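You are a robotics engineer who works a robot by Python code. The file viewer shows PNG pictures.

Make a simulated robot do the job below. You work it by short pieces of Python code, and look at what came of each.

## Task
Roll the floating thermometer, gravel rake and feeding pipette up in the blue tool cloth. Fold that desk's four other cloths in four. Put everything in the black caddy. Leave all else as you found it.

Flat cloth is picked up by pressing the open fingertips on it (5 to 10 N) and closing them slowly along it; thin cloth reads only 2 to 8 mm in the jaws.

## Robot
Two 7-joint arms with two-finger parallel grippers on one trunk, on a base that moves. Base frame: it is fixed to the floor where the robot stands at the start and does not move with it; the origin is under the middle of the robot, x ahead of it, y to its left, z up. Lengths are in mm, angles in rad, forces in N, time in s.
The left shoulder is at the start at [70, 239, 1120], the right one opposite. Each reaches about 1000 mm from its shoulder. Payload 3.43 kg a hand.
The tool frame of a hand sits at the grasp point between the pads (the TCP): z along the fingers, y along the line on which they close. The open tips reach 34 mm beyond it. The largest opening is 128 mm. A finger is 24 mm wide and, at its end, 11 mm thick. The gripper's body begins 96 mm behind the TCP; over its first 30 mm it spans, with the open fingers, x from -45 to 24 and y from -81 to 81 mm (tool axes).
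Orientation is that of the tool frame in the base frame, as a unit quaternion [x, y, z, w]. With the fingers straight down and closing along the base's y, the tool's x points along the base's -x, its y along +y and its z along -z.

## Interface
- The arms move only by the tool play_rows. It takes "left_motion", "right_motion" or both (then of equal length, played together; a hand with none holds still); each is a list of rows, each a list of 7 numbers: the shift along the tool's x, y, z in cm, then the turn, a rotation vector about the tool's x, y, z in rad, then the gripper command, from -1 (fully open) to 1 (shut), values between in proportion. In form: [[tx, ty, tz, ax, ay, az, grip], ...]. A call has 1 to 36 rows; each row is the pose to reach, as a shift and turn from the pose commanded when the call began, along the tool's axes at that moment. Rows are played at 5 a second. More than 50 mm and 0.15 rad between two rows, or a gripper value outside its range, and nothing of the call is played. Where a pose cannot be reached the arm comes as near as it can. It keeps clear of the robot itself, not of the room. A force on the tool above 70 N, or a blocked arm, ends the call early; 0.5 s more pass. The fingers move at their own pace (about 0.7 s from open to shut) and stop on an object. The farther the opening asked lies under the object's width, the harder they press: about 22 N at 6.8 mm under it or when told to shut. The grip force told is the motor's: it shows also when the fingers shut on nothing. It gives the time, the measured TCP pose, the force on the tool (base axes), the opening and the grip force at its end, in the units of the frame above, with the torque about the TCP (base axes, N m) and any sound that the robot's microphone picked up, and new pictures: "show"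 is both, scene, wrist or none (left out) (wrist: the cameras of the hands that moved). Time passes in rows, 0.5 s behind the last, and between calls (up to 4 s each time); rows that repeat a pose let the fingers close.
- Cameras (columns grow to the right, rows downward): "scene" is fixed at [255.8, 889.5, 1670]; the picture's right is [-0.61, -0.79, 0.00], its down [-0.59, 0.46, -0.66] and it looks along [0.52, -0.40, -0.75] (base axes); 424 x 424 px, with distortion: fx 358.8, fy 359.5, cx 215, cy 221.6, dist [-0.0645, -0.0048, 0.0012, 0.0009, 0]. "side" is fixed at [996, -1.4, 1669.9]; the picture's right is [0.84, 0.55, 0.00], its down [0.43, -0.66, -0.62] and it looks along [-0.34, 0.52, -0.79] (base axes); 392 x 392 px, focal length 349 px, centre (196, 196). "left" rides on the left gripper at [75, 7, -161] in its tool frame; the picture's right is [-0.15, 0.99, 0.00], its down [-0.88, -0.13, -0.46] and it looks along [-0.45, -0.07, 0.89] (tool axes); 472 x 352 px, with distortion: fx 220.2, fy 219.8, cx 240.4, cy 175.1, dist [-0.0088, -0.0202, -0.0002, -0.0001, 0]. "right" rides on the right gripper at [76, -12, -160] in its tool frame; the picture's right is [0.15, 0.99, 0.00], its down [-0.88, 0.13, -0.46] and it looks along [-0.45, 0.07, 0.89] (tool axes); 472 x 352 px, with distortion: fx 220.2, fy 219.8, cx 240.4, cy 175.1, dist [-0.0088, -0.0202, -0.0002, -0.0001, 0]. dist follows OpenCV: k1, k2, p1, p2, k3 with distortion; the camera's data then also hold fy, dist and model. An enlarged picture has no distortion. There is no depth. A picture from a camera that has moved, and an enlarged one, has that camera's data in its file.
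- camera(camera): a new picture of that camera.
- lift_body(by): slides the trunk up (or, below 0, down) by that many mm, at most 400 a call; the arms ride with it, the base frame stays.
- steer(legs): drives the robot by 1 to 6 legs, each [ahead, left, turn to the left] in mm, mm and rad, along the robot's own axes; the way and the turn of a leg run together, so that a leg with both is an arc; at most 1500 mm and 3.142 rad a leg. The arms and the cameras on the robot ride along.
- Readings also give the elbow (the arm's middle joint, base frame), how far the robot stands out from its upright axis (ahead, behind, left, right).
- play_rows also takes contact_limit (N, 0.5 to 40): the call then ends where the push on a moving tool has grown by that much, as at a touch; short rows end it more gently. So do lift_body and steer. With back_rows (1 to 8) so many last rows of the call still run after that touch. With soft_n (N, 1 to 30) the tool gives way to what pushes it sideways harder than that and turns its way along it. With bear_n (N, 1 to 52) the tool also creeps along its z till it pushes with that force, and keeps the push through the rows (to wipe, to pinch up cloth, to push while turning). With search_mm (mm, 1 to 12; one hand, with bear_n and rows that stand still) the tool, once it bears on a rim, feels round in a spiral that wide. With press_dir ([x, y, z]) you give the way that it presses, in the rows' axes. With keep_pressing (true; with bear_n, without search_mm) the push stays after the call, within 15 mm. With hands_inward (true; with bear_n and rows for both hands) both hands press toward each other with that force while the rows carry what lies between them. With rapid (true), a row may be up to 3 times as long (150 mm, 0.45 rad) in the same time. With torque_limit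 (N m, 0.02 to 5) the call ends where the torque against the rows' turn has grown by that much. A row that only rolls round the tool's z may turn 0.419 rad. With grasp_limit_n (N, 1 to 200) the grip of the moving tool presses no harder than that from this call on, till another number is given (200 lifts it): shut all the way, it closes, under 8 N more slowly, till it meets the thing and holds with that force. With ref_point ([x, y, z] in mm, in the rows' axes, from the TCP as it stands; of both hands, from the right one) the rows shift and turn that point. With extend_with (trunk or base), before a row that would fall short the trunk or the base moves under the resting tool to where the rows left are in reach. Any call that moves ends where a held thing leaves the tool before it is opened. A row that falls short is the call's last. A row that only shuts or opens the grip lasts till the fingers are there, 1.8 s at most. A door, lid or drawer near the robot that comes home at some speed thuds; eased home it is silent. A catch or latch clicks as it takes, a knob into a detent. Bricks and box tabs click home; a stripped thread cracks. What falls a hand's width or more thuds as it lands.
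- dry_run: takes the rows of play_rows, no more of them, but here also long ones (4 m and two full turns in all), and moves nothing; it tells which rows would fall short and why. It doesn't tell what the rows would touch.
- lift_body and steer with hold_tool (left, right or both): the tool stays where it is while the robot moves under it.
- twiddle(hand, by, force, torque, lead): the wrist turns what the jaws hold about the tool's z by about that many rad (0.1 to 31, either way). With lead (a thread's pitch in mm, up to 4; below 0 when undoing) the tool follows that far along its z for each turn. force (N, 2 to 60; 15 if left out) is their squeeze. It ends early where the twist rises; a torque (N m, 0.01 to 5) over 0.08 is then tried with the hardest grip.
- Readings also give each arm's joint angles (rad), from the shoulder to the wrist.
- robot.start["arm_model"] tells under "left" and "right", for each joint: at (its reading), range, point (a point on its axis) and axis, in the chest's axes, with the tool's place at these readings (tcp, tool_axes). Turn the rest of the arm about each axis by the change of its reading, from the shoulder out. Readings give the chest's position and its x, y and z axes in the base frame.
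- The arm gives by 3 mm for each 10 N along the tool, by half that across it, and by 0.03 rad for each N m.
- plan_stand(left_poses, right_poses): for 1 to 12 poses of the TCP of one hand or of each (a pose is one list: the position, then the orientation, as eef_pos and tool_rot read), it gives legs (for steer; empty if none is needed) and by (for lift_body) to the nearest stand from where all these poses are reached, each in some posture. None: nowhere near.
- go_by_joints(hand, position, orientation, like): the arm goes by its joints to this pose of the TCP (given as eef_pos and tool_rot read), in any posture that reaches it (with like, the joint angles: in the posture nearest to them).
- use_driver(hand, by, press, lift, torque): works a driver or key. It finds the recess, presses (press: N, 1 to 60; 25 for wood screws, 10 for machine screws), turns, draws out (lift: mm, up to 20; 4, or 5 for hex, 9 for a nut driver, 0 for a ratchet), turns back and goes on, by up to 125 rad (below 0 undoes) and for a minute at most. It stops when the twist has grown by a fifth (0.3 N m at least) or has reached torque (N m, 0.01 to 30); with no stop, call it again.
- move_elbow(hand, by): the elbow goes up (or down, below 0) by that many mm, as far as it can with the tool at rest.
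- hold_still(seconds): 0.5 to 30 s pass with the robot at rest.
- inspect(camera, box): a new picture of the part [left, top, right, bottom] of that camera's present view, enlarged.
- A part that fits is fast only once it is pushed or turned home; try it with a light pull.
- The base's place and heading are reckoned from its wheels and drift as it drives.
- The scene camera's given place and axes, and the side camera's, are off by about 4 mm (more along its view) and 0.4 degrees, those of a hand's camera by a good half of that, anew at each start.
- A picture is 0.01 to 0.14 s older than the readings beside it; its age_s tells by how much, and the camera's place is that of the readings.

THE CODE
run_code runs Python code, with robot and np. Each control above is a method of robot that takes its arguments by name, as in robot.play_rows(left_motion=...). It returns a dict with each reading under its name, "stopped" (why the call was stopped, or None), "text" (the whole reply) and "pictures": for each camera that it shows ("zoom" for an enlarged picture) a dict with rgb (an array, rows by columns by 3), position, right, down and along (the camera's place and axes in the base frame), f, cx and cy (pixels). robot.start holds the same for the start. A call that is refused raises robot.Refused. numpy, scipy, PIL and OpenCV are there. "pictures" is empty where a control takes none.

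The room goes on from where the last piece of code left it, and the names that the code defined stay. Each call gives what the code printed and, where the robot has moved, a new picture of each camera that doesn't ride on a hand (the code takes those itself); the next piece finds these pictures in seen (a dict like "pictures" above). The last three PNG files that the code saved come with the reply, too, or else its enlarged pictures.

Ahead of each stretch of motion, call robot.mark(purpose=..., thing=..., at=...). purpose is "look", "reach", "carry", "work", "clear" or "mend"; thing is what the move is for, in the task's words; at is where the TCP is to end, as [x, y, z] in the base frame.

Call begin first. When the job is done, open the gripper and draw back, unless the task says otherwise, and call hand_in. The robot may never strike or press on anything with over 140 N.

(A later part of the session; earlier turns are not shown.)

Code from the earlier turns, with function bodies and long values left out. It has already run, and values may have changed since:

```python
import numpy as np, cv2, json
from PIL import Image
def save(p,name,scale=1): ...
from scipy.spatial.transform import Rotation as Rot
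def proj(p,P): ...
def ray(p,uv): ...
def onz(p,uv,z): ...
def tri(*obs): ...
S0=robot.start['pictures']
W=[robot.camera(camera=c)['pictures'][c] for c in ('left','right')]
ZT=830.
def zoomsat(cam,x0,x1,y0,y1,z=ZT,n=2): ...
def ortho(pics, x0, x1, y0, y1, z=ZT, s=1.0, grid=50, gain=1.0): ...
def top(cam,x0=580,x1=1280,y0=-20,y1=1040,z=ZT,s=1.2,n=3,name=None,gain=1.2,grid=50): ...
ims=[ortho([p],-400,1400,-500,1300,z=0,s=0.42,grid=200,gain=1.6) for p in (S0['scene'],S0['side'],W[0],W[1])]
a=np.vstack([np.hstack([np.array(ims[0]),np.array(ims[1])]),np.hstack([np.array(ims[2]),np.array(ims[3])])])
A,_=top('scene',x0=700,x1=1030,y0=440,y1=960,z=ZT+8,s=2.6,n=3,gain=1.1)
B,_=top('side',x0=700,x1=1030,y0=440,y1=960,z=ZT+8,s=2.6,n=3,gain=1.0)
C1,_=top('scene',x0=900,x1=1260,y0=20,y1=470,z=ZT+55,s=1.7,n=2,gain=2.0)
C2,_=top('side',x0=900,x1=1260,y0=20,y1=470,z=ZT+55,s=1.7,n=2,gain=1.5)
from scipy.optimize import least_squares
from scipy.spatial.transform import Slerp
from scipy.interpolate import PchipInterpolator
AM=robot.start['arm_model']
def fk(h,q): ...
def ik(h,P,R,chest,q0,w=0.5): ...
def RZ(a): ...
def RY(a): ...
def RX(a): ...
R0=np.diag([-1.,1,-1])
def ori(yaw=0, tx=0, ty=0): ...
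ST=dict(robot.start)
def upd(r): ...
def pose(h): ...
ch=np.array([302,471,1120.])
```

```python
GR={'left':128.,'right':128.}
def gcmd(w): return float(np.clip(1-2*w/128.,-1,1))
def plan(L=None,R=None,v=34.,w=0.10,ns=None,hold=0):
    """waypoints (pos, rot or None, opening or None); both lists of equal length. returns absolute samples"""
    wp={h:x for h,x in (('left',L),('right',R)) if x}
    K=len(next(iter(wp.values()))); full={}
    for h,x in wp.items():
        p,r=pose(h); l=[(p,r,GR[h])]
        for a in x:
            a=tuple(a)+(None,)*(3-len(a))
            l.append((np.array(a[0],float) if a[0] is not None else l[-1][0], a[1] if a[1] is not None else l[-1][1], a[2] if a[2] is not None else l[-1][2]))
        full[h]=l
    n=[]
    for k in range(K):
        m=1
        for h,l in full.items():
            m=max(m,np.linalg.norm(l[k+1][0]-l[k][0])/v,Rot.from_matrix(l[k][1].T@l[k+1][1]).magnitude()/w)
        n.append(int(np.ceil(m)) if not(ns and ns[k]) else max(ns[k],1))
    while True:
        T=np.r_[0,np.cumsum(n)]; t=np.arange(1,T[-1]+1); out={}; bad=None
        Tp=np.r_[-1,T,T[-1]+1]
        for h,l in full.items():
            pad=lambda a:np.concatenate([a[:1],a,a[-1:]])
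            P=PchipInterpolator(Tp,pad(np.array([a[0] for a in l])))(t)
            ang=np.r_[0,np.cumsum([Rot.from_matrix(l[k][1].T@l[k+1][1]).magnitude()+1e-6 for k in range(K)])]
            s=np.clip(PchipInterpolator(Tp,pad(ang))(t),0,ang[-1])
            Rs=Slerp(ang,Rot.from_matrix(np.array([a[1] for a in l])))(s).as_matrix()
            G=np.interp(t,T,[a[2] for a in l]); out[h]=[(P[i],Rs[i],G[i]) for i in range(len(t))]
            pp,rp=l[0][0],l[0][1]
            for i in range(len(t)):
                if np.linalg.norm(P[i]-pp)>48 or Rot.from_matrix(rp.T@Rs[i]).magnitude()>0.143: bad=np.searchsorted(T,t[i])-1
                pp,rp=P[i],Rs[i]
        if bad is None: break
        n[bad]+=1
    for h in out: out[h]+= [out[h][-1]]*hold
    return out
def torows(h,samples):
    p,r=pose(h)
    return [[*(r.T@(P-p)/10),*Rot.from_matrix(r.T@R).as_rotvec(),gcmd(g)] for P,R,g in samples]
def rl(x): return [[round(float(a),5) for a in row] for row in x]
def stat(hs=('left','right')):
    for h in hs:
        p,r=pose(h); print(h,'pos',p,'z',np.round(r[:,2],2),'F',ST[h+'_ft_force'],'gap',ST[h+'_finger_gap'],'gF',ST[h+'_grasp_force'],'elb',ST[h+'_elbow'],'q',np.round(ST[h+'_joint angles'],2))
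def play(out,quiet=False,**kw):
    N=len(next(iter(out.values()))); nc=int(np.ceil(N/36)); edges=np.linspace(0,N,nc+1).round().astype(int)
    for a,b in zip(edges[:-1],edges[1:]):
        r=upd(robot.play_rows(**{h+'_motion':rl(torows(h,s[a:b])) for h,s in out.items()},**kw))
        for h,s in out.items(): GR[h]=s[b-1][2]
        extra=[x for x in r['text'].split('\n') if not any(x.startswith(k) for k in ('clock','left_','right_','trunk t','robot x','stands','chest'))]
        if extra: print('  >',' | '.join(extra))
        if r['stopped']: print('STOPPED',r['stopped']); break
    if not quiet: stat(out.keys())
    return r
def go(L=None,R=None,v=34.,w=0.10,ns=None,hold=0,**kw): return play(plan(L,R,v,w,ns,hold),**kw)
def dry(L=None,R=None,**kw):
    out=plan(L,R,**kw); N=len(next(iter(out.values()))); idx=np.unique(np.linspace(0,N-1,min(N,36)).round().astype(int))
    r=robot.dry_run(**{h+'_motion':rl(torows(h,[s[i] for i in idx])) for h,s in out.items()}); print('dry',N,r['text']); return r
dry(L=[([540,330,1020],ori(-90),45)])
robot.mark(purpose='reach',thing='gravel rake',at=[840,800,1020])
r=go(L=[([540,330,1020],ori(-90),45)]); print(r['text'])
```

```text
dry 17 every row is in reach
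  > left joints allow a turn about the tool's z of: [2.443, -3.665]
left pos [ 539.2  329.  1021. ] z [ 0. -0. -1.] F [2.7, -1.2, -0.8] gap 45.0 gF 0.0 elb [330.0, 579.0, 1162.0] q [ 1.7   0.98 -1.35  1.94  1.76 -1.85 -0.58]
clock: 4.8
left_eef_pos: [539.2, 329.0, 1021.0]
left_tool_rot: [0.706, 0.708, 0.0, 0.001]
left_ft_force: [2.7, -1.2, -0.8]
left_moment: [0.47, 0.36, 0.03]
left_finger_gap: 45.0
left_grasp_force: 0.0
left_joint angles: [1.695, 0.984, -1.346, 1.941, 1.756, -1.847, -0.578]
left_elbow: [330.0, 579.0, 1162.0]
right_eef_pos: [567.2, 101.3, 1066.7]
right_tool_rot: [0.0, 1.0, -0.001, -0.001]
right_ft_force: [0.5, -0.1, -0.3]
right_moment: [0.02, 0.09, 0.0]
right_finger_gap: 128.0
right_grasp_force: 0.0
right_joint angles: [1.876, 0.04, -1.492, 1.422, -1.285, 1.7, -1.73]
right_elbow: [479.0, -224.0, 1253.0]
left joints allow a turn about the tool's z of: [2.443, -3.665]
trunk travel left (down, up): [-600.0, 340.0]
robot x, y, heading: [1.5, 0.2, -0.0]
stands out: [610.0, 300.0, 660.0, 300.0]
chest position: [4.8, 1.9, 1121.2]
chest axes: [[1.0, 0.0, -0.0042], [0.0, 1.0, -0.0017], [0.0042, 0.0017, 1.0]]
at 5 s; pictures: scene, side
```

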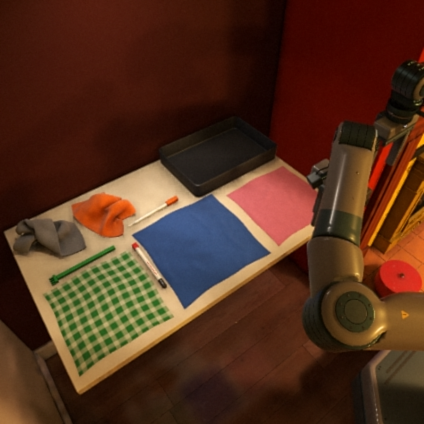

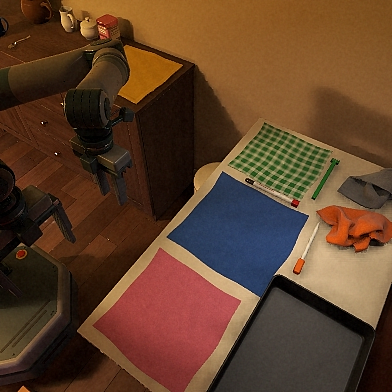

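```python
robot.mark(purpose='reach',thing='tools on the desk',at=[840,790,1020])
r=upd(robot.steer(legs=[[50,220,0],[248,240,0]])); print(r['text'])
```

```text
clock: 9.1
left_eef_pos: [827.7, 799.6, 1021.3]
left_tool_rot: [0.701, 0.713, 0.0, 0.001]
left_ft_force: [2.3, -1.4, -1.0]
left_moment: [0.5, 0.27, 0.03]
left_finger_gap: 45.0
left_grasp_force: 0.0
left_joint angles: [1.695, 0.986, -1.346, 1.943, 1.756, -1.847, -0.578]
left_elbow: [616.0, 1047.0, 1162.0]
right_eef_pos: [859.3, 572.6, 1066.8]
right_tool_rot: [-0.008, 1.0, -0.001, -0.001]
right_ft_force: [0.2, -0.2, 0.1]
right_moment: [0.05, 0.05, 0.0]
right_finger_gap: 128.0
right_grasp_force: 0.1
right_joint angles: [1.876, 0.04, -1.492, 1.422, -1.283, 1.7, -1.728]
right_elbow: [776.0, 246.0, 1253.0]
trunk travel left (down, up): [-602.0, 338.0]
robot x, y, heading: [298.8, 461.4, 0.017]
stands out: [610.0, 300.0, 660.0, 300.0]
chest position: [298.7, 464.5, 1121.2]
chest axes: [[0.9999, 0.015, -0.004], [-0.015, 0.9999, -0.0015], [0.004, 0.0016, 1.0]]
at 9 s; pictures: scene, side
```

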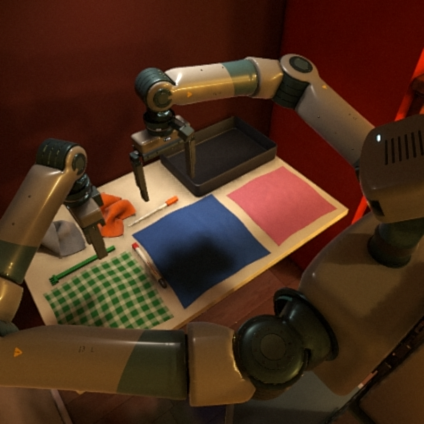

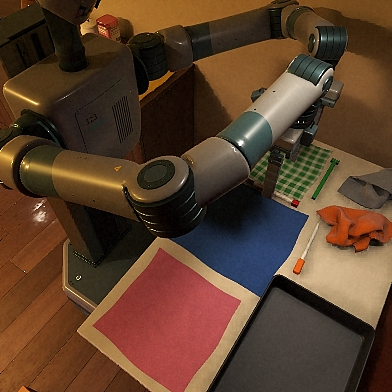

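```python
def hand(h): return robot.camera(camera=h)['pictures'][h]
def handzooms(h,n=2):
    out=[]; us=np.linspace(0,472,n+2); vs=np.linspace(0,352,n+1)
    for i in range(n+1):
        for j in range(n):
            out.append(robot.inspect(camera=h,box=[int(max(0,us[i]-4)),int(max(0,vs[j]-4)),int(min(472,us[i+1]+4)),int(min(352,vs[j+1]+4))])['pictures']['zoom'])
    return out
HL=handzooms('left'); HR=handzooms('right')
ortho(HL,580,1280,-20,1040,ZT+1,1.2).save('a.png'); ortho(HR,580,1280,-20,1040,ZT+1,1.2).save('b.png')
```

```text
at 9 s; pictures: a.png, b.png
```

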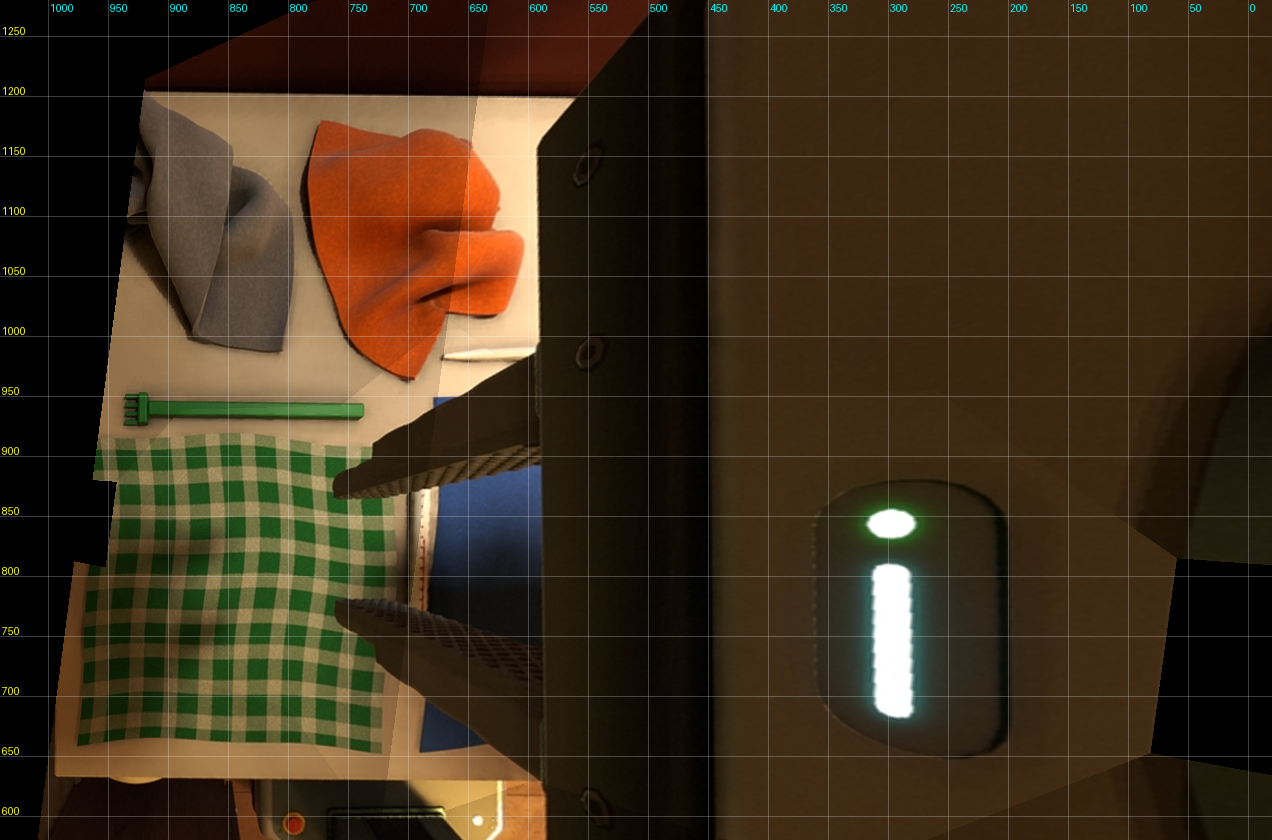

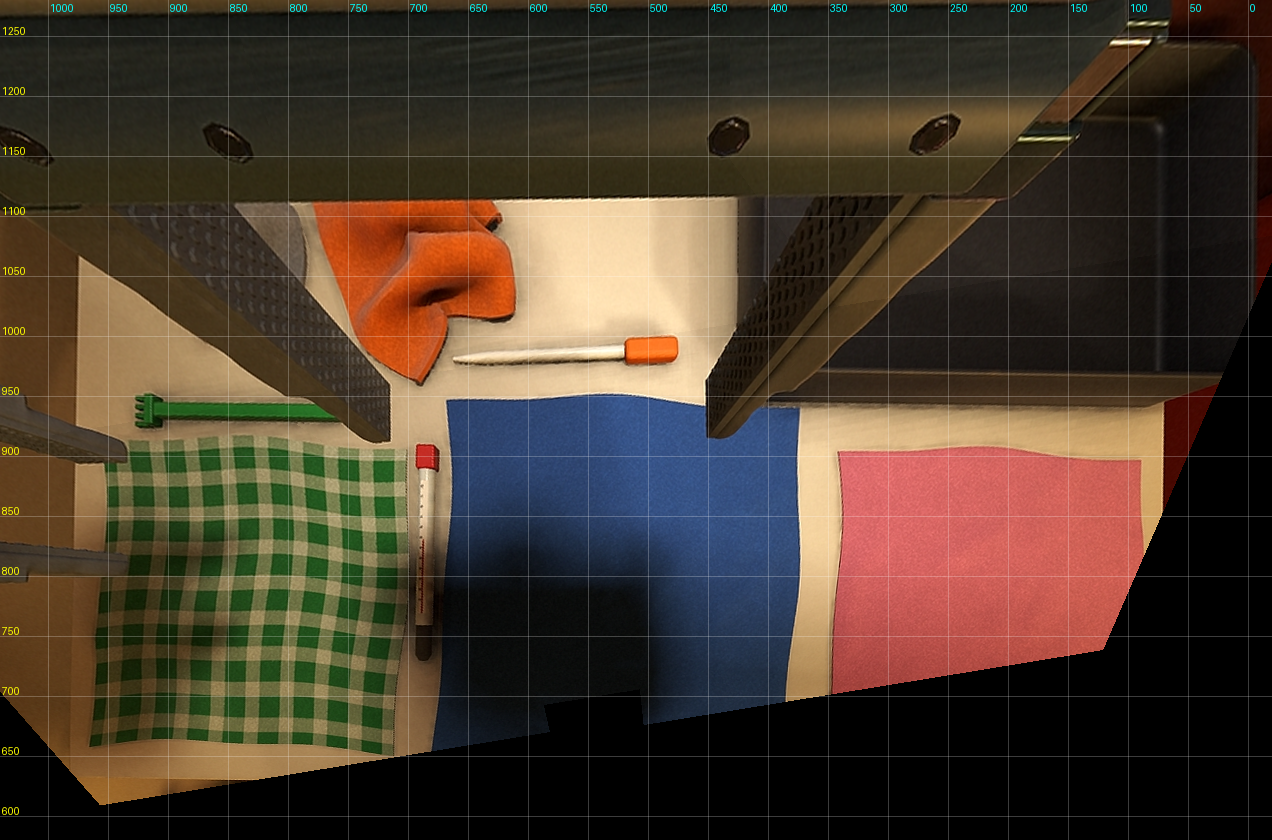

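```python
def o2w(u,v,z): return np.array([1280-v/1.2,1040-u/1.2,z])
F={'scene':(S0['scene'],830,dict(gnl=(81,746),gnr=(390,754),gfl=(93,431),bfl=(444,390),bnl=(429,752),pfl=(845,440),pfr=(1158,447),bfr=(806,396),tnl=(58,777),bnr=(791,759),pnl=(832,754))),
'side':(S0['side'],830,dict(gnl=(78,745),gnr=(392,753),gfl=(90,431),bfl=(445,391),bnl=(428,753),pfl=(847,443),tnl=(59,776),bnr=(791,761),pnl=(833,755))),
'left':(HL[0],831,dict(gnl=(77,745),gnr=(382,753),bfl=(433,397),bnl=(419,752),tnl=(55,776))),
'right':(HR[0],831,dict(gnl=(89,747),gnr=(394,755),gfl=(104,440),bfl=(446,400),pfl=(837,451),pfr=(1141,460),bfr=(800,408)))}
names=sorted({k for f in F.values() for k in f[2]}); cams=list(F)
x0=np.r_[830,0,0,0,np.zeros(24),np.concatenate([o2w(*next(f[2][n] for f in F.values() if n in f[2]),0)[:2] for n in names])]
def res(x):
    z=x[0]; out=[x[1]/10,x[2]/10,x[3]/0.01]
    for i,c in enumerate(cams):
        p,z0,fe=F[c]; d=x[4+6*i:10+6*i]; s=(1 if i<2 else .55)
        out+=list(d[:3]/(3.5*s))+list(d[3:]/(0.005*s))
        C=p['position']+d[:3]; Rr=Rot.from_rotvec(d[3:]).as_matrix()
        for n,uv in fe.items():
            dv=Rr@(o2w(*uv,z0)-p['position']); Q=C+dv*(z-C[2])/dv[2]
            if i<2: Q=Q+np.array([x[1],x[2],0])+x[3]*np.array([-(Q[1]-460),Q[0]-300,0])
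            j=28+2*names.index(n); out+=list((Q[:2]-x[j:j+2])/1.0)
    return np.array(out)
s=least_squares(res,x0); print(np.round(s.x[:4],4),s.cost); print(np.round(s.x[4:28].reshape(4,6),4)); print({n:np.round(s.x[28+2*i:30+2*i],1) for i,n in enumerate(names)})
```

```text
[ 8.208655e+02 -1.669800e+00  1.522500e+00  1.600000e-03] 8.69009687216491
[[-2.0477e+00  3.7110e-01 -9.3200e-01  3.1000e-03  3.4000e-03 -2.9000e-03]
 [ 1.8435e+00 -1.8430e-01 -1.7670e+00 -4.0000e-03  2.3000e-03  0.0000e+00]
 [-1.8570e-01 -7.5260e-01 -8.7610e-01 -7.0000e-04 -6.0000e-04 -8.0000e-04]
 [ 2.4760e-01  6.9620e-01  1.6925e+00  1.0000e-04 -1.6000e-03  7.0000e-04]]
{'bfl': array([952.1, 672.4]), 'bfr': array([945.7, 368.9]), 'bnl': array([648.5, 685.5]), 'bnr': array([641.8, 382. ]), 'gfl': array([918.1, 967.1]), 'gnl': array([654.7, 977.9]), 'gnr': array([647.7, 716.9]), 'pfl': array([908.8, 336.4]), 'pfr': array([901.6,  75.5]), 'pnl': array([646.3, 347.2]), 'tnl': array([628.6, 995.8])}
at 9 s; pictures: none, as the robot has not moved
```

```python
ch=np.array(ST['chest position'],float)
for zc in (1280,1340):
  ch[2]=zc; print('chest',zc)
  for h,yw,y in (('left',-90,585),('right',90,462)):
    q=np.array(ST[h+'_joint angles']) if h=='left' else np.array([1.3,0.4,-1.45,1.6,1.5,-1.6,0.3])
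    for P,R in [([985,y+(240 if h=='left' else 60),960],ori(yw)),([985,y+(240 if h=='left' else 60),860],ori(yw)),([850,y,860],ori(yw,25)),([850,y,860],ori(yw,0)),([820,y,875],ori(yw,-35)),([790,y,875],ori(yw,-65)),([700,y,875],ori(yw,-65)),([700,y,860],ori(yw,25))]:
        q,e,el=ik(h,np.array(P,float),R,ch,q); print(h,P,np.round(q,2),round(e,1),np.round(el))
```

```text
chest 1280
left [985, 825, 960] [ 1.4   0.78 -1.51  1.36  1.47 -1.49 -0.99] 0.0 [ 687.  981. 1228.]
left [985, 825, 860] [ 1.26  0.74 -1.54  1.26  1.41 -1.33 -1.03] 0.0 [ 689.  965. 1180.]
left [850, 585, 860] [ 1.24  0.42 -1.59  1.39  1.67 -1.61 -0.59] 0.0 [ 748.  845. 1151.]
left [850, 585, 860] [ 1.22  0.54 -1.59  1.8   1.23 -1.44 -0.29] 0.0 [ 725.  895. 1150.]
left [820, 585, 875] [ 1.06  0.61 -1.67  2.24  0.4  -1.59  0.09] 0.0 [ 686.  922. 1100.]
left [790, 585, 875] [ 0.89  0.57 -1.92  2.27 -0.43 -1.78  0.23] 0.0 [ 651.  909. 1037.]
left [700, 585, 875] [ 0.76  0.53 -2.03  2.4  -0.62 -1.99  0.18] 0.0 [621. 894. 995.]
left [700, 585, 860] [ 0.78  0.5  -1.1   1.93  1.37 -1.95 -0.26] 0.0 [ 649.  882. 1015.]
right [985, 522, 960] [ 1.41  0.02 -1.53  1.06  1.41 -1.53 -0.53] 0.0 [ 789.  247. 1214.]
right [985, 522, 860] [ 1.28 -0.02 -1.58  0.94  1.34 -1.4  -0.59] 0.0 [ 775.  265. 1160.]
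right [850, 462, 860] [ 1.21  0.17 -1.54  1.23  1.63 -1.64 -0.5 ] 0.0 [ 766.  184. 1132.]
right [850, 462, 860] [ 1.21  0.27 -1.58  1.65  1.22 -1.49 -0.18] 0.0 [ 760.  138. 1133.]
right [820, 462, 875] [ 1.13  0.29 -1.74  2.07  0.47 -1.68  0.23] 0.0 [ 742.  130. 1097.]
right [790, 462, 875] [ 1.05  0.19 -2.07  2.11 -0.18 -1.97  0.42] 0.0 [ 727.  170. 1055.]
right [700, 462, 875] [ 0.59  0.26 -1.79  2.22 -0.66 -2.01 -0.06] 0.0 [594. 145. 925.]
right [700, 462, 860] [ 0.77  0.21 -1.1   1.78  1.27 -2.01 -0.16] 0.0 [672. 161. 986.]
chest 1340
left [985, 825, 960] [ 1.32  0.76 -1.53  1.31  1.43 -1.39 -1.01] 0.0 [ 688.  973. 1260.]
left [985, 825, 860] [ 1.19  0.69 -1.56  1.16  1.39 -1.24 -1.07] 0.0 [ 692.  948. 1211.]
left [850, 585, 860] [ 1.16  0.38 -1.61  1.29  1.61 -1.55 -0.66] 0.0 [ 741.  830. 1178.]
left [850, 585, 860] [ 1.13  0.52 -1.62  1.71  1.15 -1.37 -0.33] 0.0 [ 716.  885. 1176.]
left [820, 585, 875] [ 0.94  0.6  -1.67  2.13  0.28 -1.5   0.07] 0.0 [ 664.  918. 1122.]
left [790, 585, 875] [ 0.77  0.57 -1.88  2.12 -0.52 -1.66  0.25] 0.0 [ 620.  908. 1064.]
left [700, 585, 875] [ 0.64  0.56 -1.97  2.23 -0.69 -1.84  0.22] 0.0 [ 584.  904. 1032.]
left [700, 585, 860] [ 0.68  0.48 -1.1   1.83  1.23 -1.9  -0.37] 0.0 [ 626.  874. 1046.]
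right [985, 522, 960] [ 1.34 -0.   -1.57  1.    1.37 -1.45 -0.56] 0.0 [ 782.  256. 1242.]
right [985, 522, 860] [ 1.21 -0.07 -1.61  0.8   1.32 -1.31 -0.66] 0.0 [ 762.  285. 1189.]
right [850, 462, 860] [ 1.14  0.13 -1.58  1.11  1.58 -1.57 -0.59] 0.0 [ 756.  200. 1163.]
right [850, 462, 860] [ 1.13  0.26 -1.62  1.56  1.15 -1.42 -0.22] 0.0 [ 748.  146. 1161.]
right [820, 462, 875] [ 1.02  0.29 -1.76  1.97  0.35 -1.6   0.21] 0.0 [ 721.  129. 1118.]
right [790, 462, 875] [ 0.92  0.21 -2.05  1.96 -0.3  -1.86  0.4 ] 0.0 [ 695.  160. 1072.]
right [700, 462, 875] [ 0.71  0.22 -2.01  2.07 -0.53 -2.01  0.24] 0.0 [ 631.  158. 1009.]
right [700, 462, 860] [ 0.64  0.18 -1.04  1.68  1.09 -2.01 -0.31] 0.0 [ 634.  174. 1009.]
at 9 s; pictures: none, as the robot has not moved
```

```python
robot.mark(purpose='reach',thing='feeding pipette',at=[975,535,980])
r=upd(robot.lift_body(by=215,hold_tool='left')); print(r['stopped']); stat()
try:
    r=upd(robot.go_by_joints(hand='right',position=[975,535,980],orientation=[float(a) for a in Rot.from_matrix(ori(92)).as_quat()],like=[1.34,0.0,-1.57,1.05,1.4,-1.45,-0.55])); print(r['text'])
except robot.Refused as e: print('refused',e)
```

```text
None
left pos [ 828.3  799.8 1020. ] z [ 0. -0. -1.] F [2.2, -1.2, -0.9] gap 45.0 gF 0.1 elb [603.0, 1054.0, 1283.0] q [ 1.36  1.02 -1.5   1.99  1.42 -1.51 -0.59]
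right pos [ 859.5  572.8 1280.9] z [-0. -0. -1.] F [0.7, 0.0, -0.9] gap 128.0 gF 0.1 elb [776.0, 246.0, 1467.0] q [ 1.88  0.04 -1.49  1.42 -1.28  1.7  -1.73]
clock: 19.6
left_eef_pos: [828.1, 799.7, 1020.6]
left_tool_rot: [0.701, 0.713, 0.0, 0.001]
left_ft_force: [2.4, -1.6, -0.9]
left_moment: [0.55, 0.33, 0.02]
left_finger_gap: 45.0
left_grasp_force: 0.2
left_joint angles: [1.358, 1.018, -1.506, 1.99, 1.415, -1.506, -0.593]
left_elbow: [603.0, 1054.0, 1285.0]
right_eef_pos: [975.4, 534.8, 980.0]
right_tool_rot: [0.72, -0.694, 0.001, 0.001]
right_ft_force: [2.3, 1.6, 0.4]
right_moment: [-0.21, 0.34, 0.02]
right_finger_gap: 128.0
right_grasp_force: 0.1
right_joint angles: [1.354, 0.031, -1.522, 1.107, 1.353, -1.51, -0.515]
right_elbow: [787.0, 250.0, 1246.0]
trunk travel left (down, up): [-817.0, 123.0]
robot x, y, heading: [298.8, 461.4, 0.017]
stands out: [760.0, 300.0, 660.0, 300.0]
chest position: [300.1, 464.9, 1336.6]
chest axes: [[0.9999, 0.015, -0.0044], [-0.015, 0.9999, -0.0016], [0.0044, 0.0017, 1.0]]
at 20 s; pictures: scene, side
```

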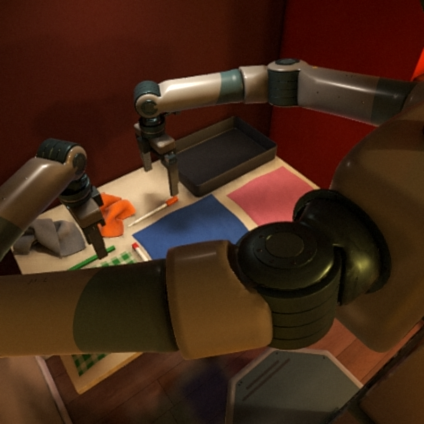

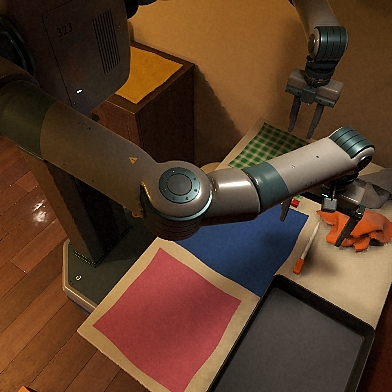

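```python
ZT=823.
HR1=handzooms('right')
robot.mark(purpose='reach',thing='gravel rake and feeding pipette',at=[939,838,905])
r=go(L=[([939,838,905],ori(-90.5),34)],R=[([989,538,905],ori(92),38)],v=28)
HL2=handzooms('left'); HR2=handzooms('right')
def hs(*ims): return Image.fromarray(np.hstack([np.array(i) for i in ims]))
def vs(*ims): return Image.fromarray(np.vstack([np.array(i) for i in ims]))
ortho(HR1,780,1150,330,720,ZT,2).save('a.png')
hs(ortho(HL2,840,1060,700,980,ZT,2.5),ortho(HR2,840,1060,400,680,ZT,2.5)).save('b.png')
```

```text
> left joints allow a turn about the tool's z of: [1.92, -4.014] | right joints allow a turn about the tool's z of: [3.665, -2.269]
left pos [938.5 838.5 904.8] z [-0.  0. -1.] F [2.5, -1.1, -0.1] gap 34.1 gF 0.1 elb [651.0, 1001.0, 1231.0] q [ 1.22  0.83 -1.52  1.45  1.35 -1.33 -0.95]
right pos [988.7 538.5 905.5] z [-0.  0. -1.] F [2.8, 0.8, 0.4] gap 37.8 gF 0.0 elb [774.0, 278.0, 1206.0] q [ 1.26 -0.04 -1.54  0.92  1.3  -1.41 -0.62]
at 22 s; pictures: scene, side, a.png, b.png
```

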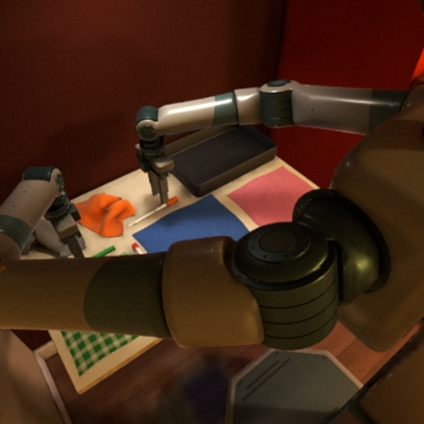

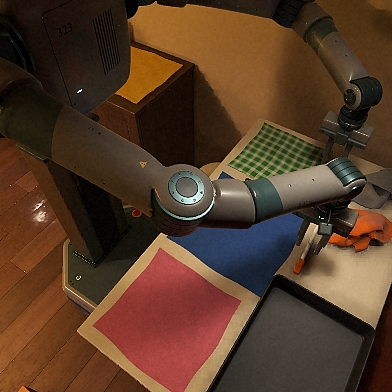

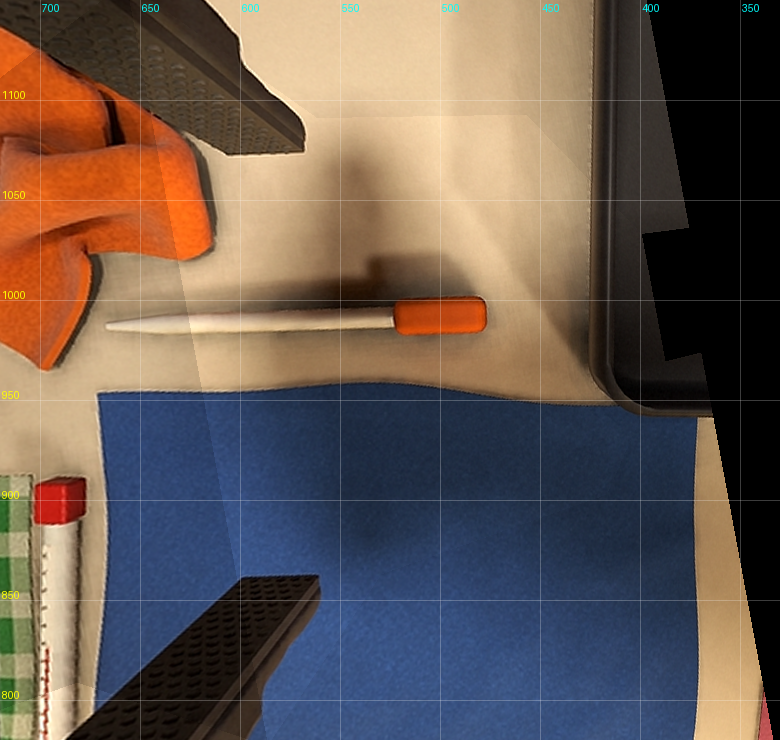

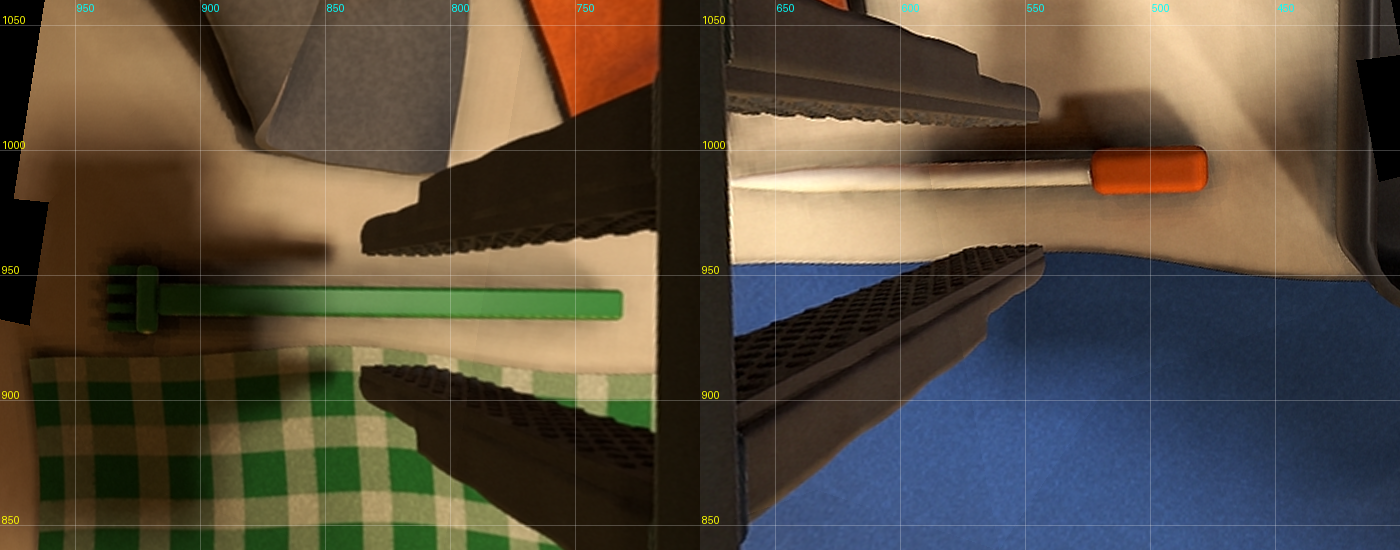

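```python
robot.mark(purpose='reach',thing='gravel rake and feeding pipette',at=[940,838,857])
r=go(L=[([940,838,868],None,28)],R=[([991,538,868],None,32)],v=15,quiet=True)
f0={h:np.array(ST[h+'_ft_force']) for h in GR}
r=go(L=[([940,838,850],None,28)],R=[([991,538,850],None,32)],ns=[9],contact_limit=4)
print(f0)
```

```text
> left joints allow a turn about the tool's z of: [1.92, -4.014] | right joints allow a turn about the tool's z of: [3.84, -2.269]
  > left joints allow a turn about the tool's z of: [1.92, -4.014] | right joints allow a turn about the tool's z of: [3.84, -2.269] | stopped in row 9 (left hand): the force on the tool changed by as much as was asked; the commanded pose now lies on the row's line, as far along as the tool got
STOPPED stopped in row 9 (left hand): the force on the tool changed by as much as was asked; the commanded pose now lies on the row's line, as far along as the tool got
left pos [940.6 837.8 855.6] z [-0.01  0.   -1.  ] F [-0.5, -0.1, 1.4] gap 27.9 gF 0.0 elb [656.0, 987.0, 1208.0] q [ 1.16  0.78 -1.55  1.36  1.34 -1.25 -0.98]
right pos [990.7 538.2 854.2] z [-0.  0. -1.] F [-1.2, 0.9, 0.5] gap 31.6 gF 0.1 elb [760.0, 301.0, 1180.0] q [ 1.19 -0.09 -1.55  0.76  1.26 -1.34 -0.7 ]
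{'left': array([ 2.5, -1.5, -0.3]), 'right': array([2.4, 1.2, 0.7])}
at 25 s; pictures: scene, side
```

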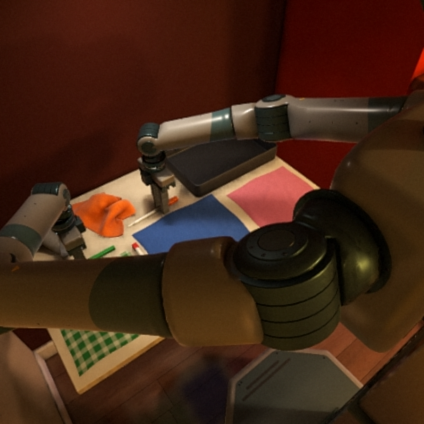

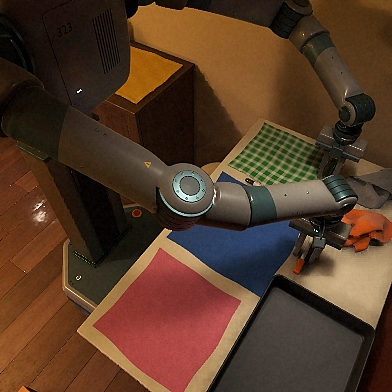

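```python
ZT=820.; ZC=854.3   # TCP height at which upright tips touch the bare desk
CORR={c:s.x[4+6*i:10+6*i].copy() for i,c in enumerate(cams)}; OFF=s.x[1:4].copy()
def fix(p,c):
    if c not in('scene','side'): return p
    q=dict(p); d=CORR[c]; Rr=Rot.from_rotvec([0,0,OFF[2]]).as_matrix(); Rc=Rr@Rot.from_rotvec(d[3:]).as_matrix(); o=np.array([300,460,0.])
    q['position']=Rr@(p['position']+d[:3]-o)+o+np.array([OFF[0],OFF[1],0])
    for k in('right','down','along'): q[k]=Rc@p[k]
    return q
def top(cam,x0=600,x1=1240,y0=30,y1=1020,z=821.,s=1.3,n=3,gain=1.15,grid=50):
    return ortho([fix(p,cam) for p in zoomsat(cam,x0,x1,y0,y1,z,n)],x0,x1,y0,y1,z,s,gain=gain,grid=grid)
robot.mark(purpose='reach',thing='gravel rake and feeding pipette',at=[940,838,857.5])
r=go(L=[([940,838,857.7],None,28),(None,None,0)],R=[([991,538,856.5],None,32),(None,None,0)],ns=[1,3],hold=1)
robot.mark(purpose='carry',thing='feeding pipette',at=[863,481,858.5])
r=go(L=[([940,838,890],),([890,760,925],ori(-91.5)),([850,680,925],ori(-91.5))],R=[([991,538,890],),([900,497,900],ori(88.5)),([862.5,481,875],ori(88))],v=25)
Image.fromarray(np.hstack([hand('left')['rgb'],hand('right')['rgb']])).resize((1416,528),Image.LANCZOS).save('w.png')
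```

```text
> left joints allow a turn about the tool's z of: [1.92, -4.014] | right joints allow a turn about the tool's z of: [3.84, -2.269]
left pos [939.8 838.  857. ] z [-0. -0. -1.] F [-0.1, 0.3, 0.3] gap 10.8 gF 22.3 elb [655.0, 988.0, 1209.0] q [ 1.16  0.79 -1.55  1.36  1.34 -1.25 -0.98]
right pos [991.2 537.3 856.1] z [-0.    0.01 -1.  ] F [-0.2, -0.2, 0.6] gap 8.7 gF 21.6 elb [761.0, 297.0, 1181.0] q [ 1.19 -0.08 -1.54  0.78  1.26 -1.34 -0.7 ]
  > left joints allow a turn about the tool's z of: [2.618, -3.665] | right joints allow a turn about the tool's z of: [3.665, -2.793]
left pos [848.8 680.5 924.5] z [ 0.  0. -1.] F [0.6, 0.5, -0.7] gap 10.8 gF 21.9 elb [677.0, 968.0, 1218.0] q [ 1.22  0.73 -1.56  1.87  1.24 -1.44 -0.45]
right pos [861.6 480.7 874.9] z [ 0.   -0.01 -1.  ] F [-0.1, -0.4, -0.6] gap 8.7 gF 21.8 elb [757.0, 162.0, 1165.0] q [ 1.16  0.24 -1.58  1.55  1.16 -1.46 -0.18]
at 30 s; pictures: scene, side, w.png
```

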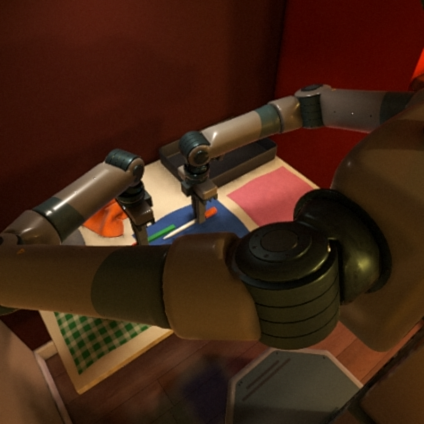

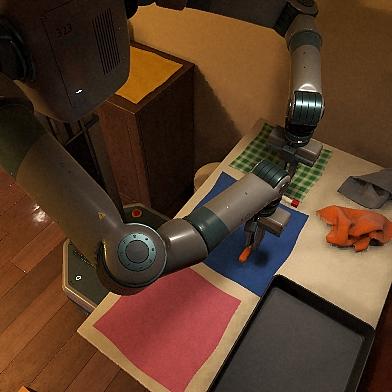

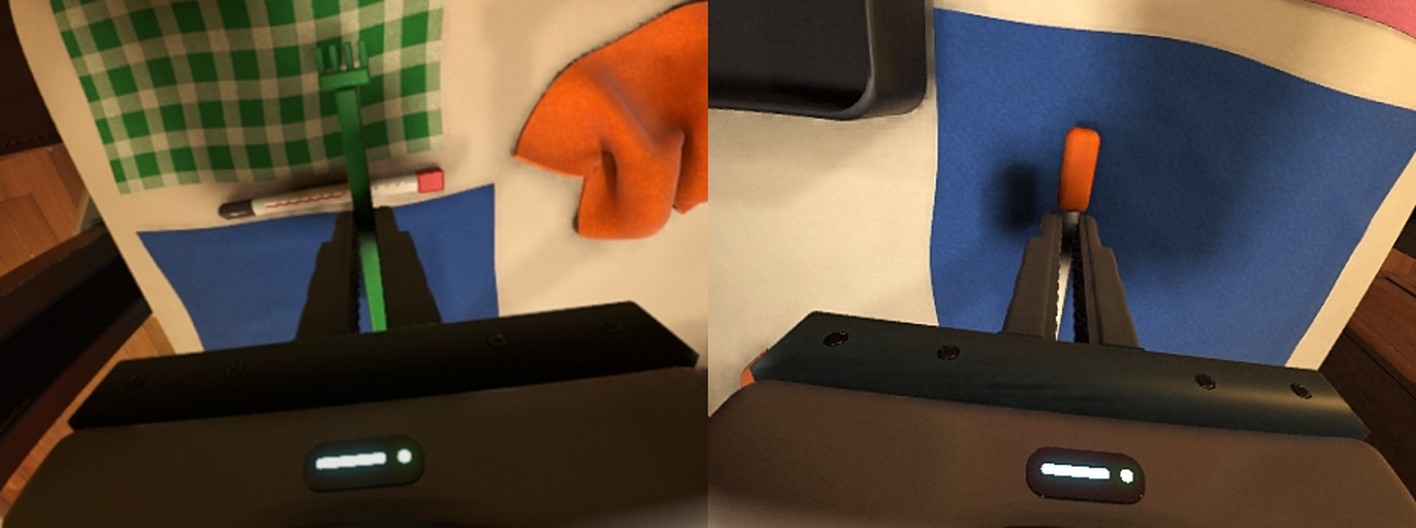

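```python
_play=play
def play(out,quiet=False,**kw):
    N=len(next(iter(out.values()))); nc=int(np.ceil(N/36)); edges=np.linspace(0,N,nc+1).round().astype(int)
    for a,b in zip(edges[:-1],edges[1:]):
        r=upd(robot.play_rows(**{h+'_motion':rl(torows(h,s[a:b])) for h,s in out.items()},**kw))
        for h,s in out.items(): GR[h]=s[b-1][2]
        extra=[x for x in r['text'].split('\n') if not any(x.startswith(k) for k in ('clock','left_','right_','trunk t','robot x','stands','chest','left joints allow','right joints allow'))]
        if extra: print('  >',' | '.join(extra))
        if r['stopped']: print('STOPPED',r['stopped']); break
    if not quiet: stat(out.keys())
    return r
def wrists(name='w.png',sc=1.6,gain=1.25):
    a=np.clip(np.hstack([hand('left')['rgb'],hand('right')['rgb']])*gain,0,255).astype(np.uint8)
    Image.fromarray(a).resize((int(944*sc),int(352*sc)),Image.LANCZOS).save(name)
r=go(R=[([862.5,481,858],ori(88)),(None,None,20)],ns=[3,2],hold=1)
robot.mark(purpose='carry',thing='gravel rake',at=[839,532,858.8])
r=go(R=[([862.5,481,890],),([890,400,950],None,30),([905,370,960],None,30)],L=[([848,670,922],),([841,575,900],),([839.5,532,878],ori(-91.5))],v=25)
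wrists()
HLz=handzooms('left'); ortho(HLz,760,980,380,740,826,2.5).save('a.png')
```

```text
right pos [862.7 481.2 858.2] z [-0.  0. -1.] F [-0.4, -0.5, -0.1] gap 19.5 gF 0.0 elb [753.0, 164.0, 1156.0] q [ 1.13  0.23 -1.59  1.52  1.14 -1.43 -0.2 ]
left pos [840.1 532.2 877.9] z [ 0.  0. -1.] F [-0.1, 0.4, -0.4] gap 10.8 gF 21.8 elb [729.0, 849.0, 1171.0] q [ 1.15  0.41 -1.6   1.73  1.15 -1.45 -0.26]
right pos [905.  369.3 959.9] z [ 0.    0.01 -1.  ] F [-0.3, -0.7, -0.7] gap 29.4 gF 0.1 elb [750.0, 66.0, 1221.0] q [ 1.27  0.47 -1.5   1.66  1.29 -1.53 -0.33]
at 35 s; pictures: scene, side, w.png, a.png
```

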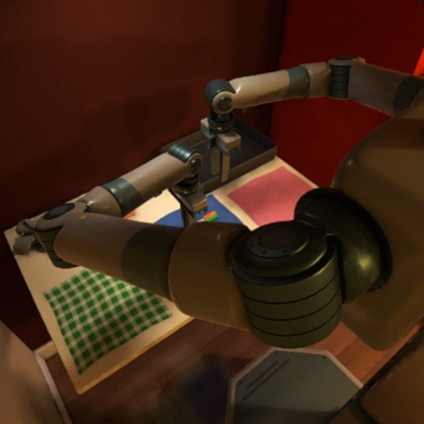

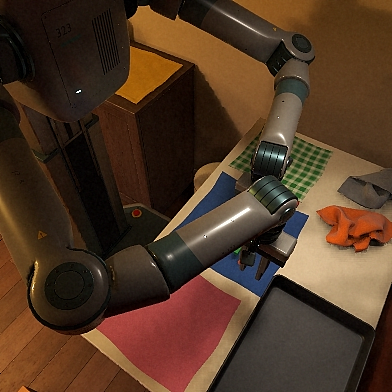

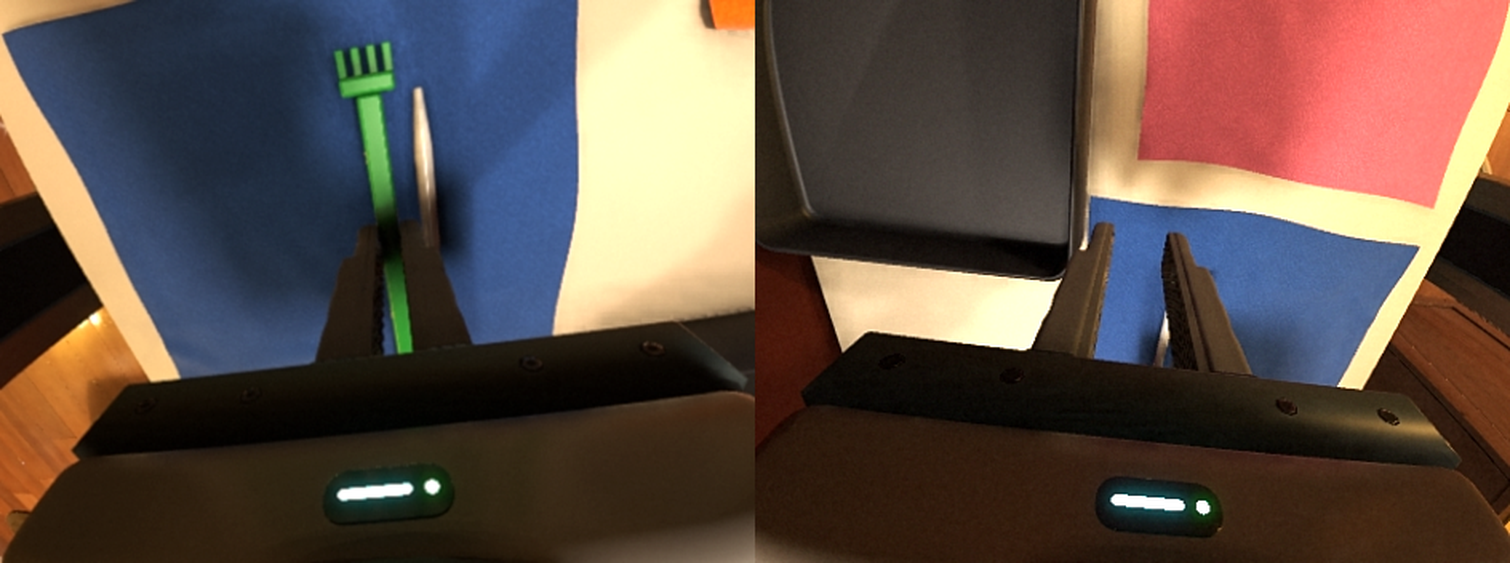

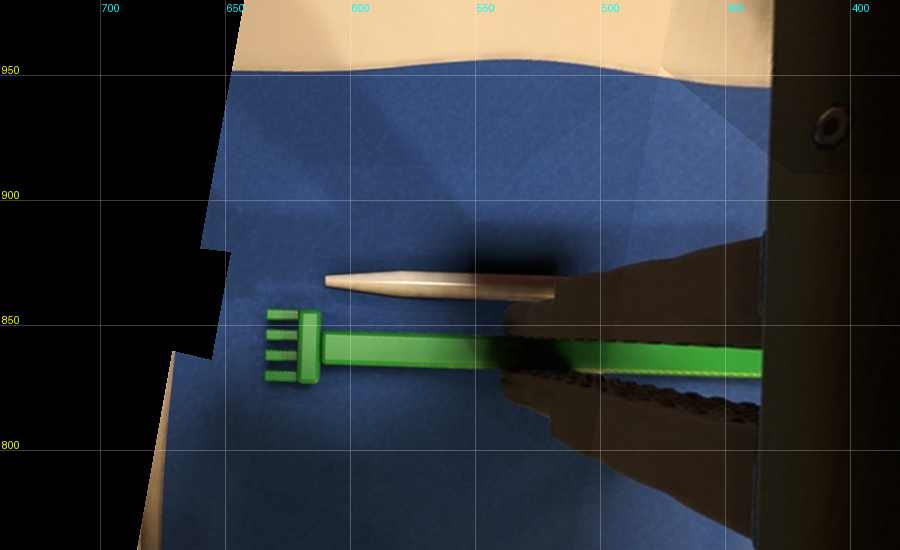

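```python
r=go(L=[([841.5,532,858.8],ori(-91.7)),([840.5,532,858.8],None,17)],ns=[3,2],hold=1)
robot.mark(purpose='reach',thing='floating thermometer',at=[818,688,895])
r=go(L=[([840,532,892],None,17),([830,620,915],ori(-145),28),([818,688,895],ori(-181),30)],v=25,w=0.11)
wrists()
HLz=handzooms('left'); ortho(HLz,700,980,400,800,827,2.5).save('a.png')
```

```text
left pos [840.3 532.  858.3] z [-0.  0. -1.] F [0.3, -0.4, -0.2] gap 17.4 gF 0.1 elb [725.0, 845.0, 1160.0] q [ 1.12  0.4  -1.6   1.7   1.13 -1.42 -0.28]
left pos [818.  688.2 894.9] z [ 0. -0. -1.] F [0.8, -0.5, -0.5] gap 30.4 gF 0.1 elb [676.0, 978.0, 1241.0] q [ 1.3   0.76 -1.78  1.93  1.23 -1.27 -1.93]
at 41 s; pictures: scene, side, w.png, a.png
```

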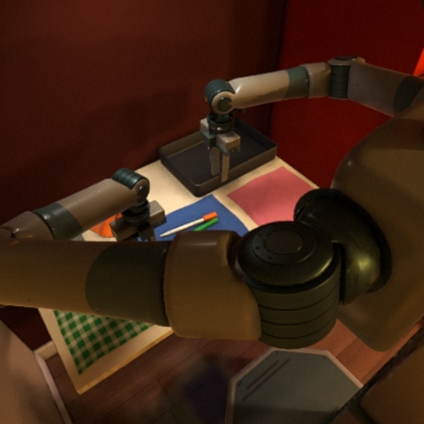

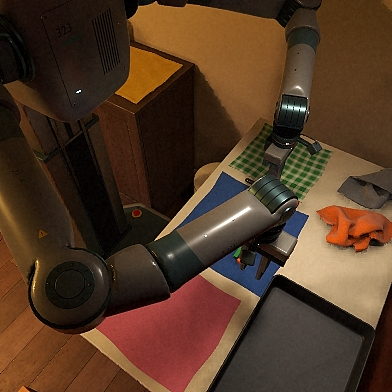

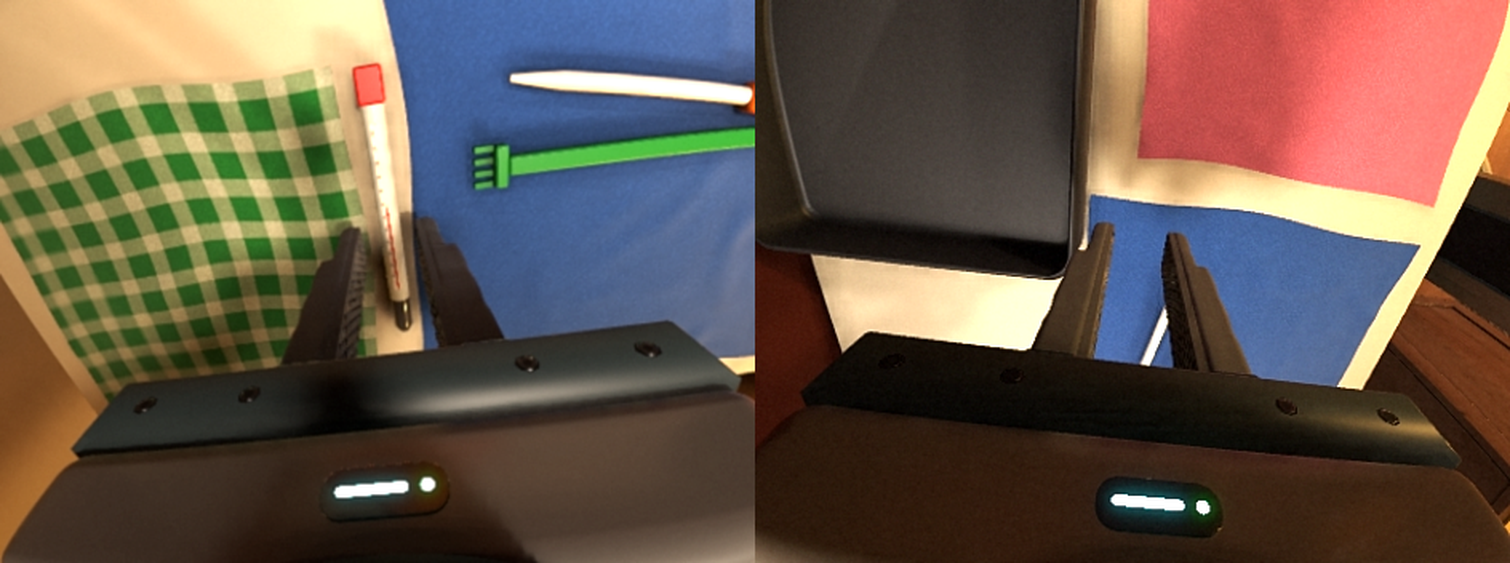

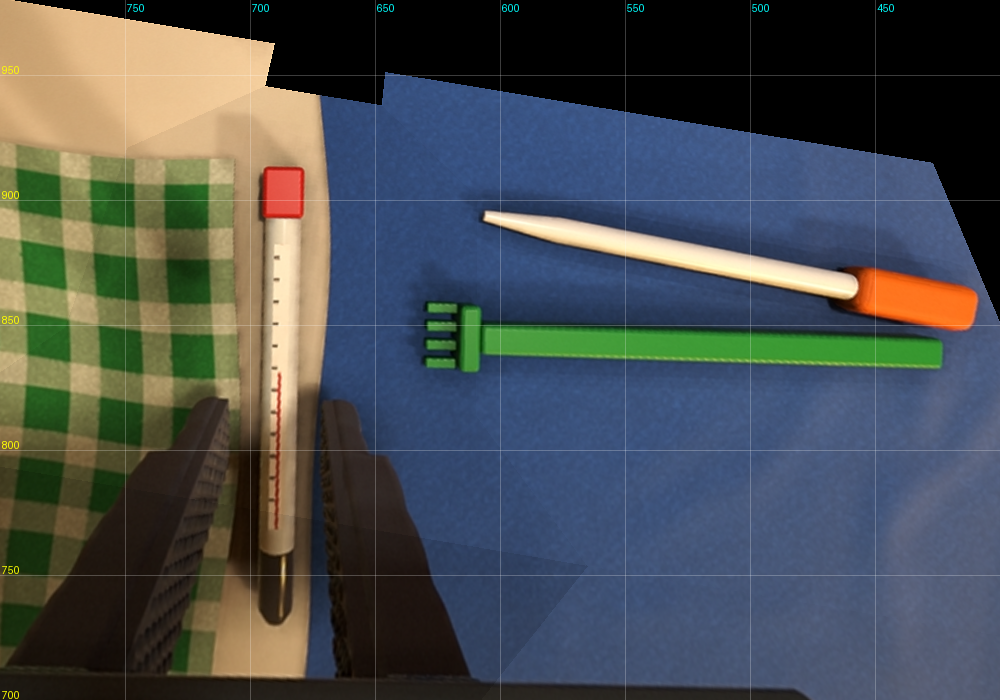

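```python
r=go(L=[([815,688.5,857.7],ori(-181),26),(None,None,0)],ns=[3,4],hold=2,grasp_limit_n=12)
robot.mark(purpose='carry',thing='floating thermometer',at=[851,505,870])
r=go(L=[([815,686,895],),([835,590,915],ori(-125)),([851,508,890],ori(-92.5)),([851,505,871],ori(-92.5))],R=[([905,362,960],),([905,350,960],),(None,),(None,)],v=25,w=0.11)
wrists()
```

```text
left pos [814.1 688.2 858.1] z [ 0.  0. -1.] F [1.3, -0.3, -0.1] gap 13.0 gF 10.6 elb [675.0, 972.0, 1220.0] q [ 1.24  0.74 -1.8   1.88  1.18 -1.23 -1.93]
  > stopped in row 11 (left hand): the held thing left the tool; the commanded pose is now the measured one
STOPPED stopped in row 11 (left hand): the held thing left the tool; the commanded pose is now the measured one
left pos [828.7 624.8 913.6] z [-0.01  0.   -1.  ] F [0.7, -0.2, -1.0] gap 0.0 gF 17.5 elb [706.0, 932.0, 1225.0] q [ 1.26  0.62 -1.68  1.89  1.24 -1.39 -1.21]
right pos [904.7 350.8 960.1] z [ 0.    0.01 -1.  ] F [-0.2, -0.1, -0.9] gap 29.4 gF 0.1 elb [743.0, 50.0, 1222.0] q [ 1.26  0.51 -1.49  1.68  1.29 -1.52 -0.35]
at 46 s; pictures: scene, side, w.png
```

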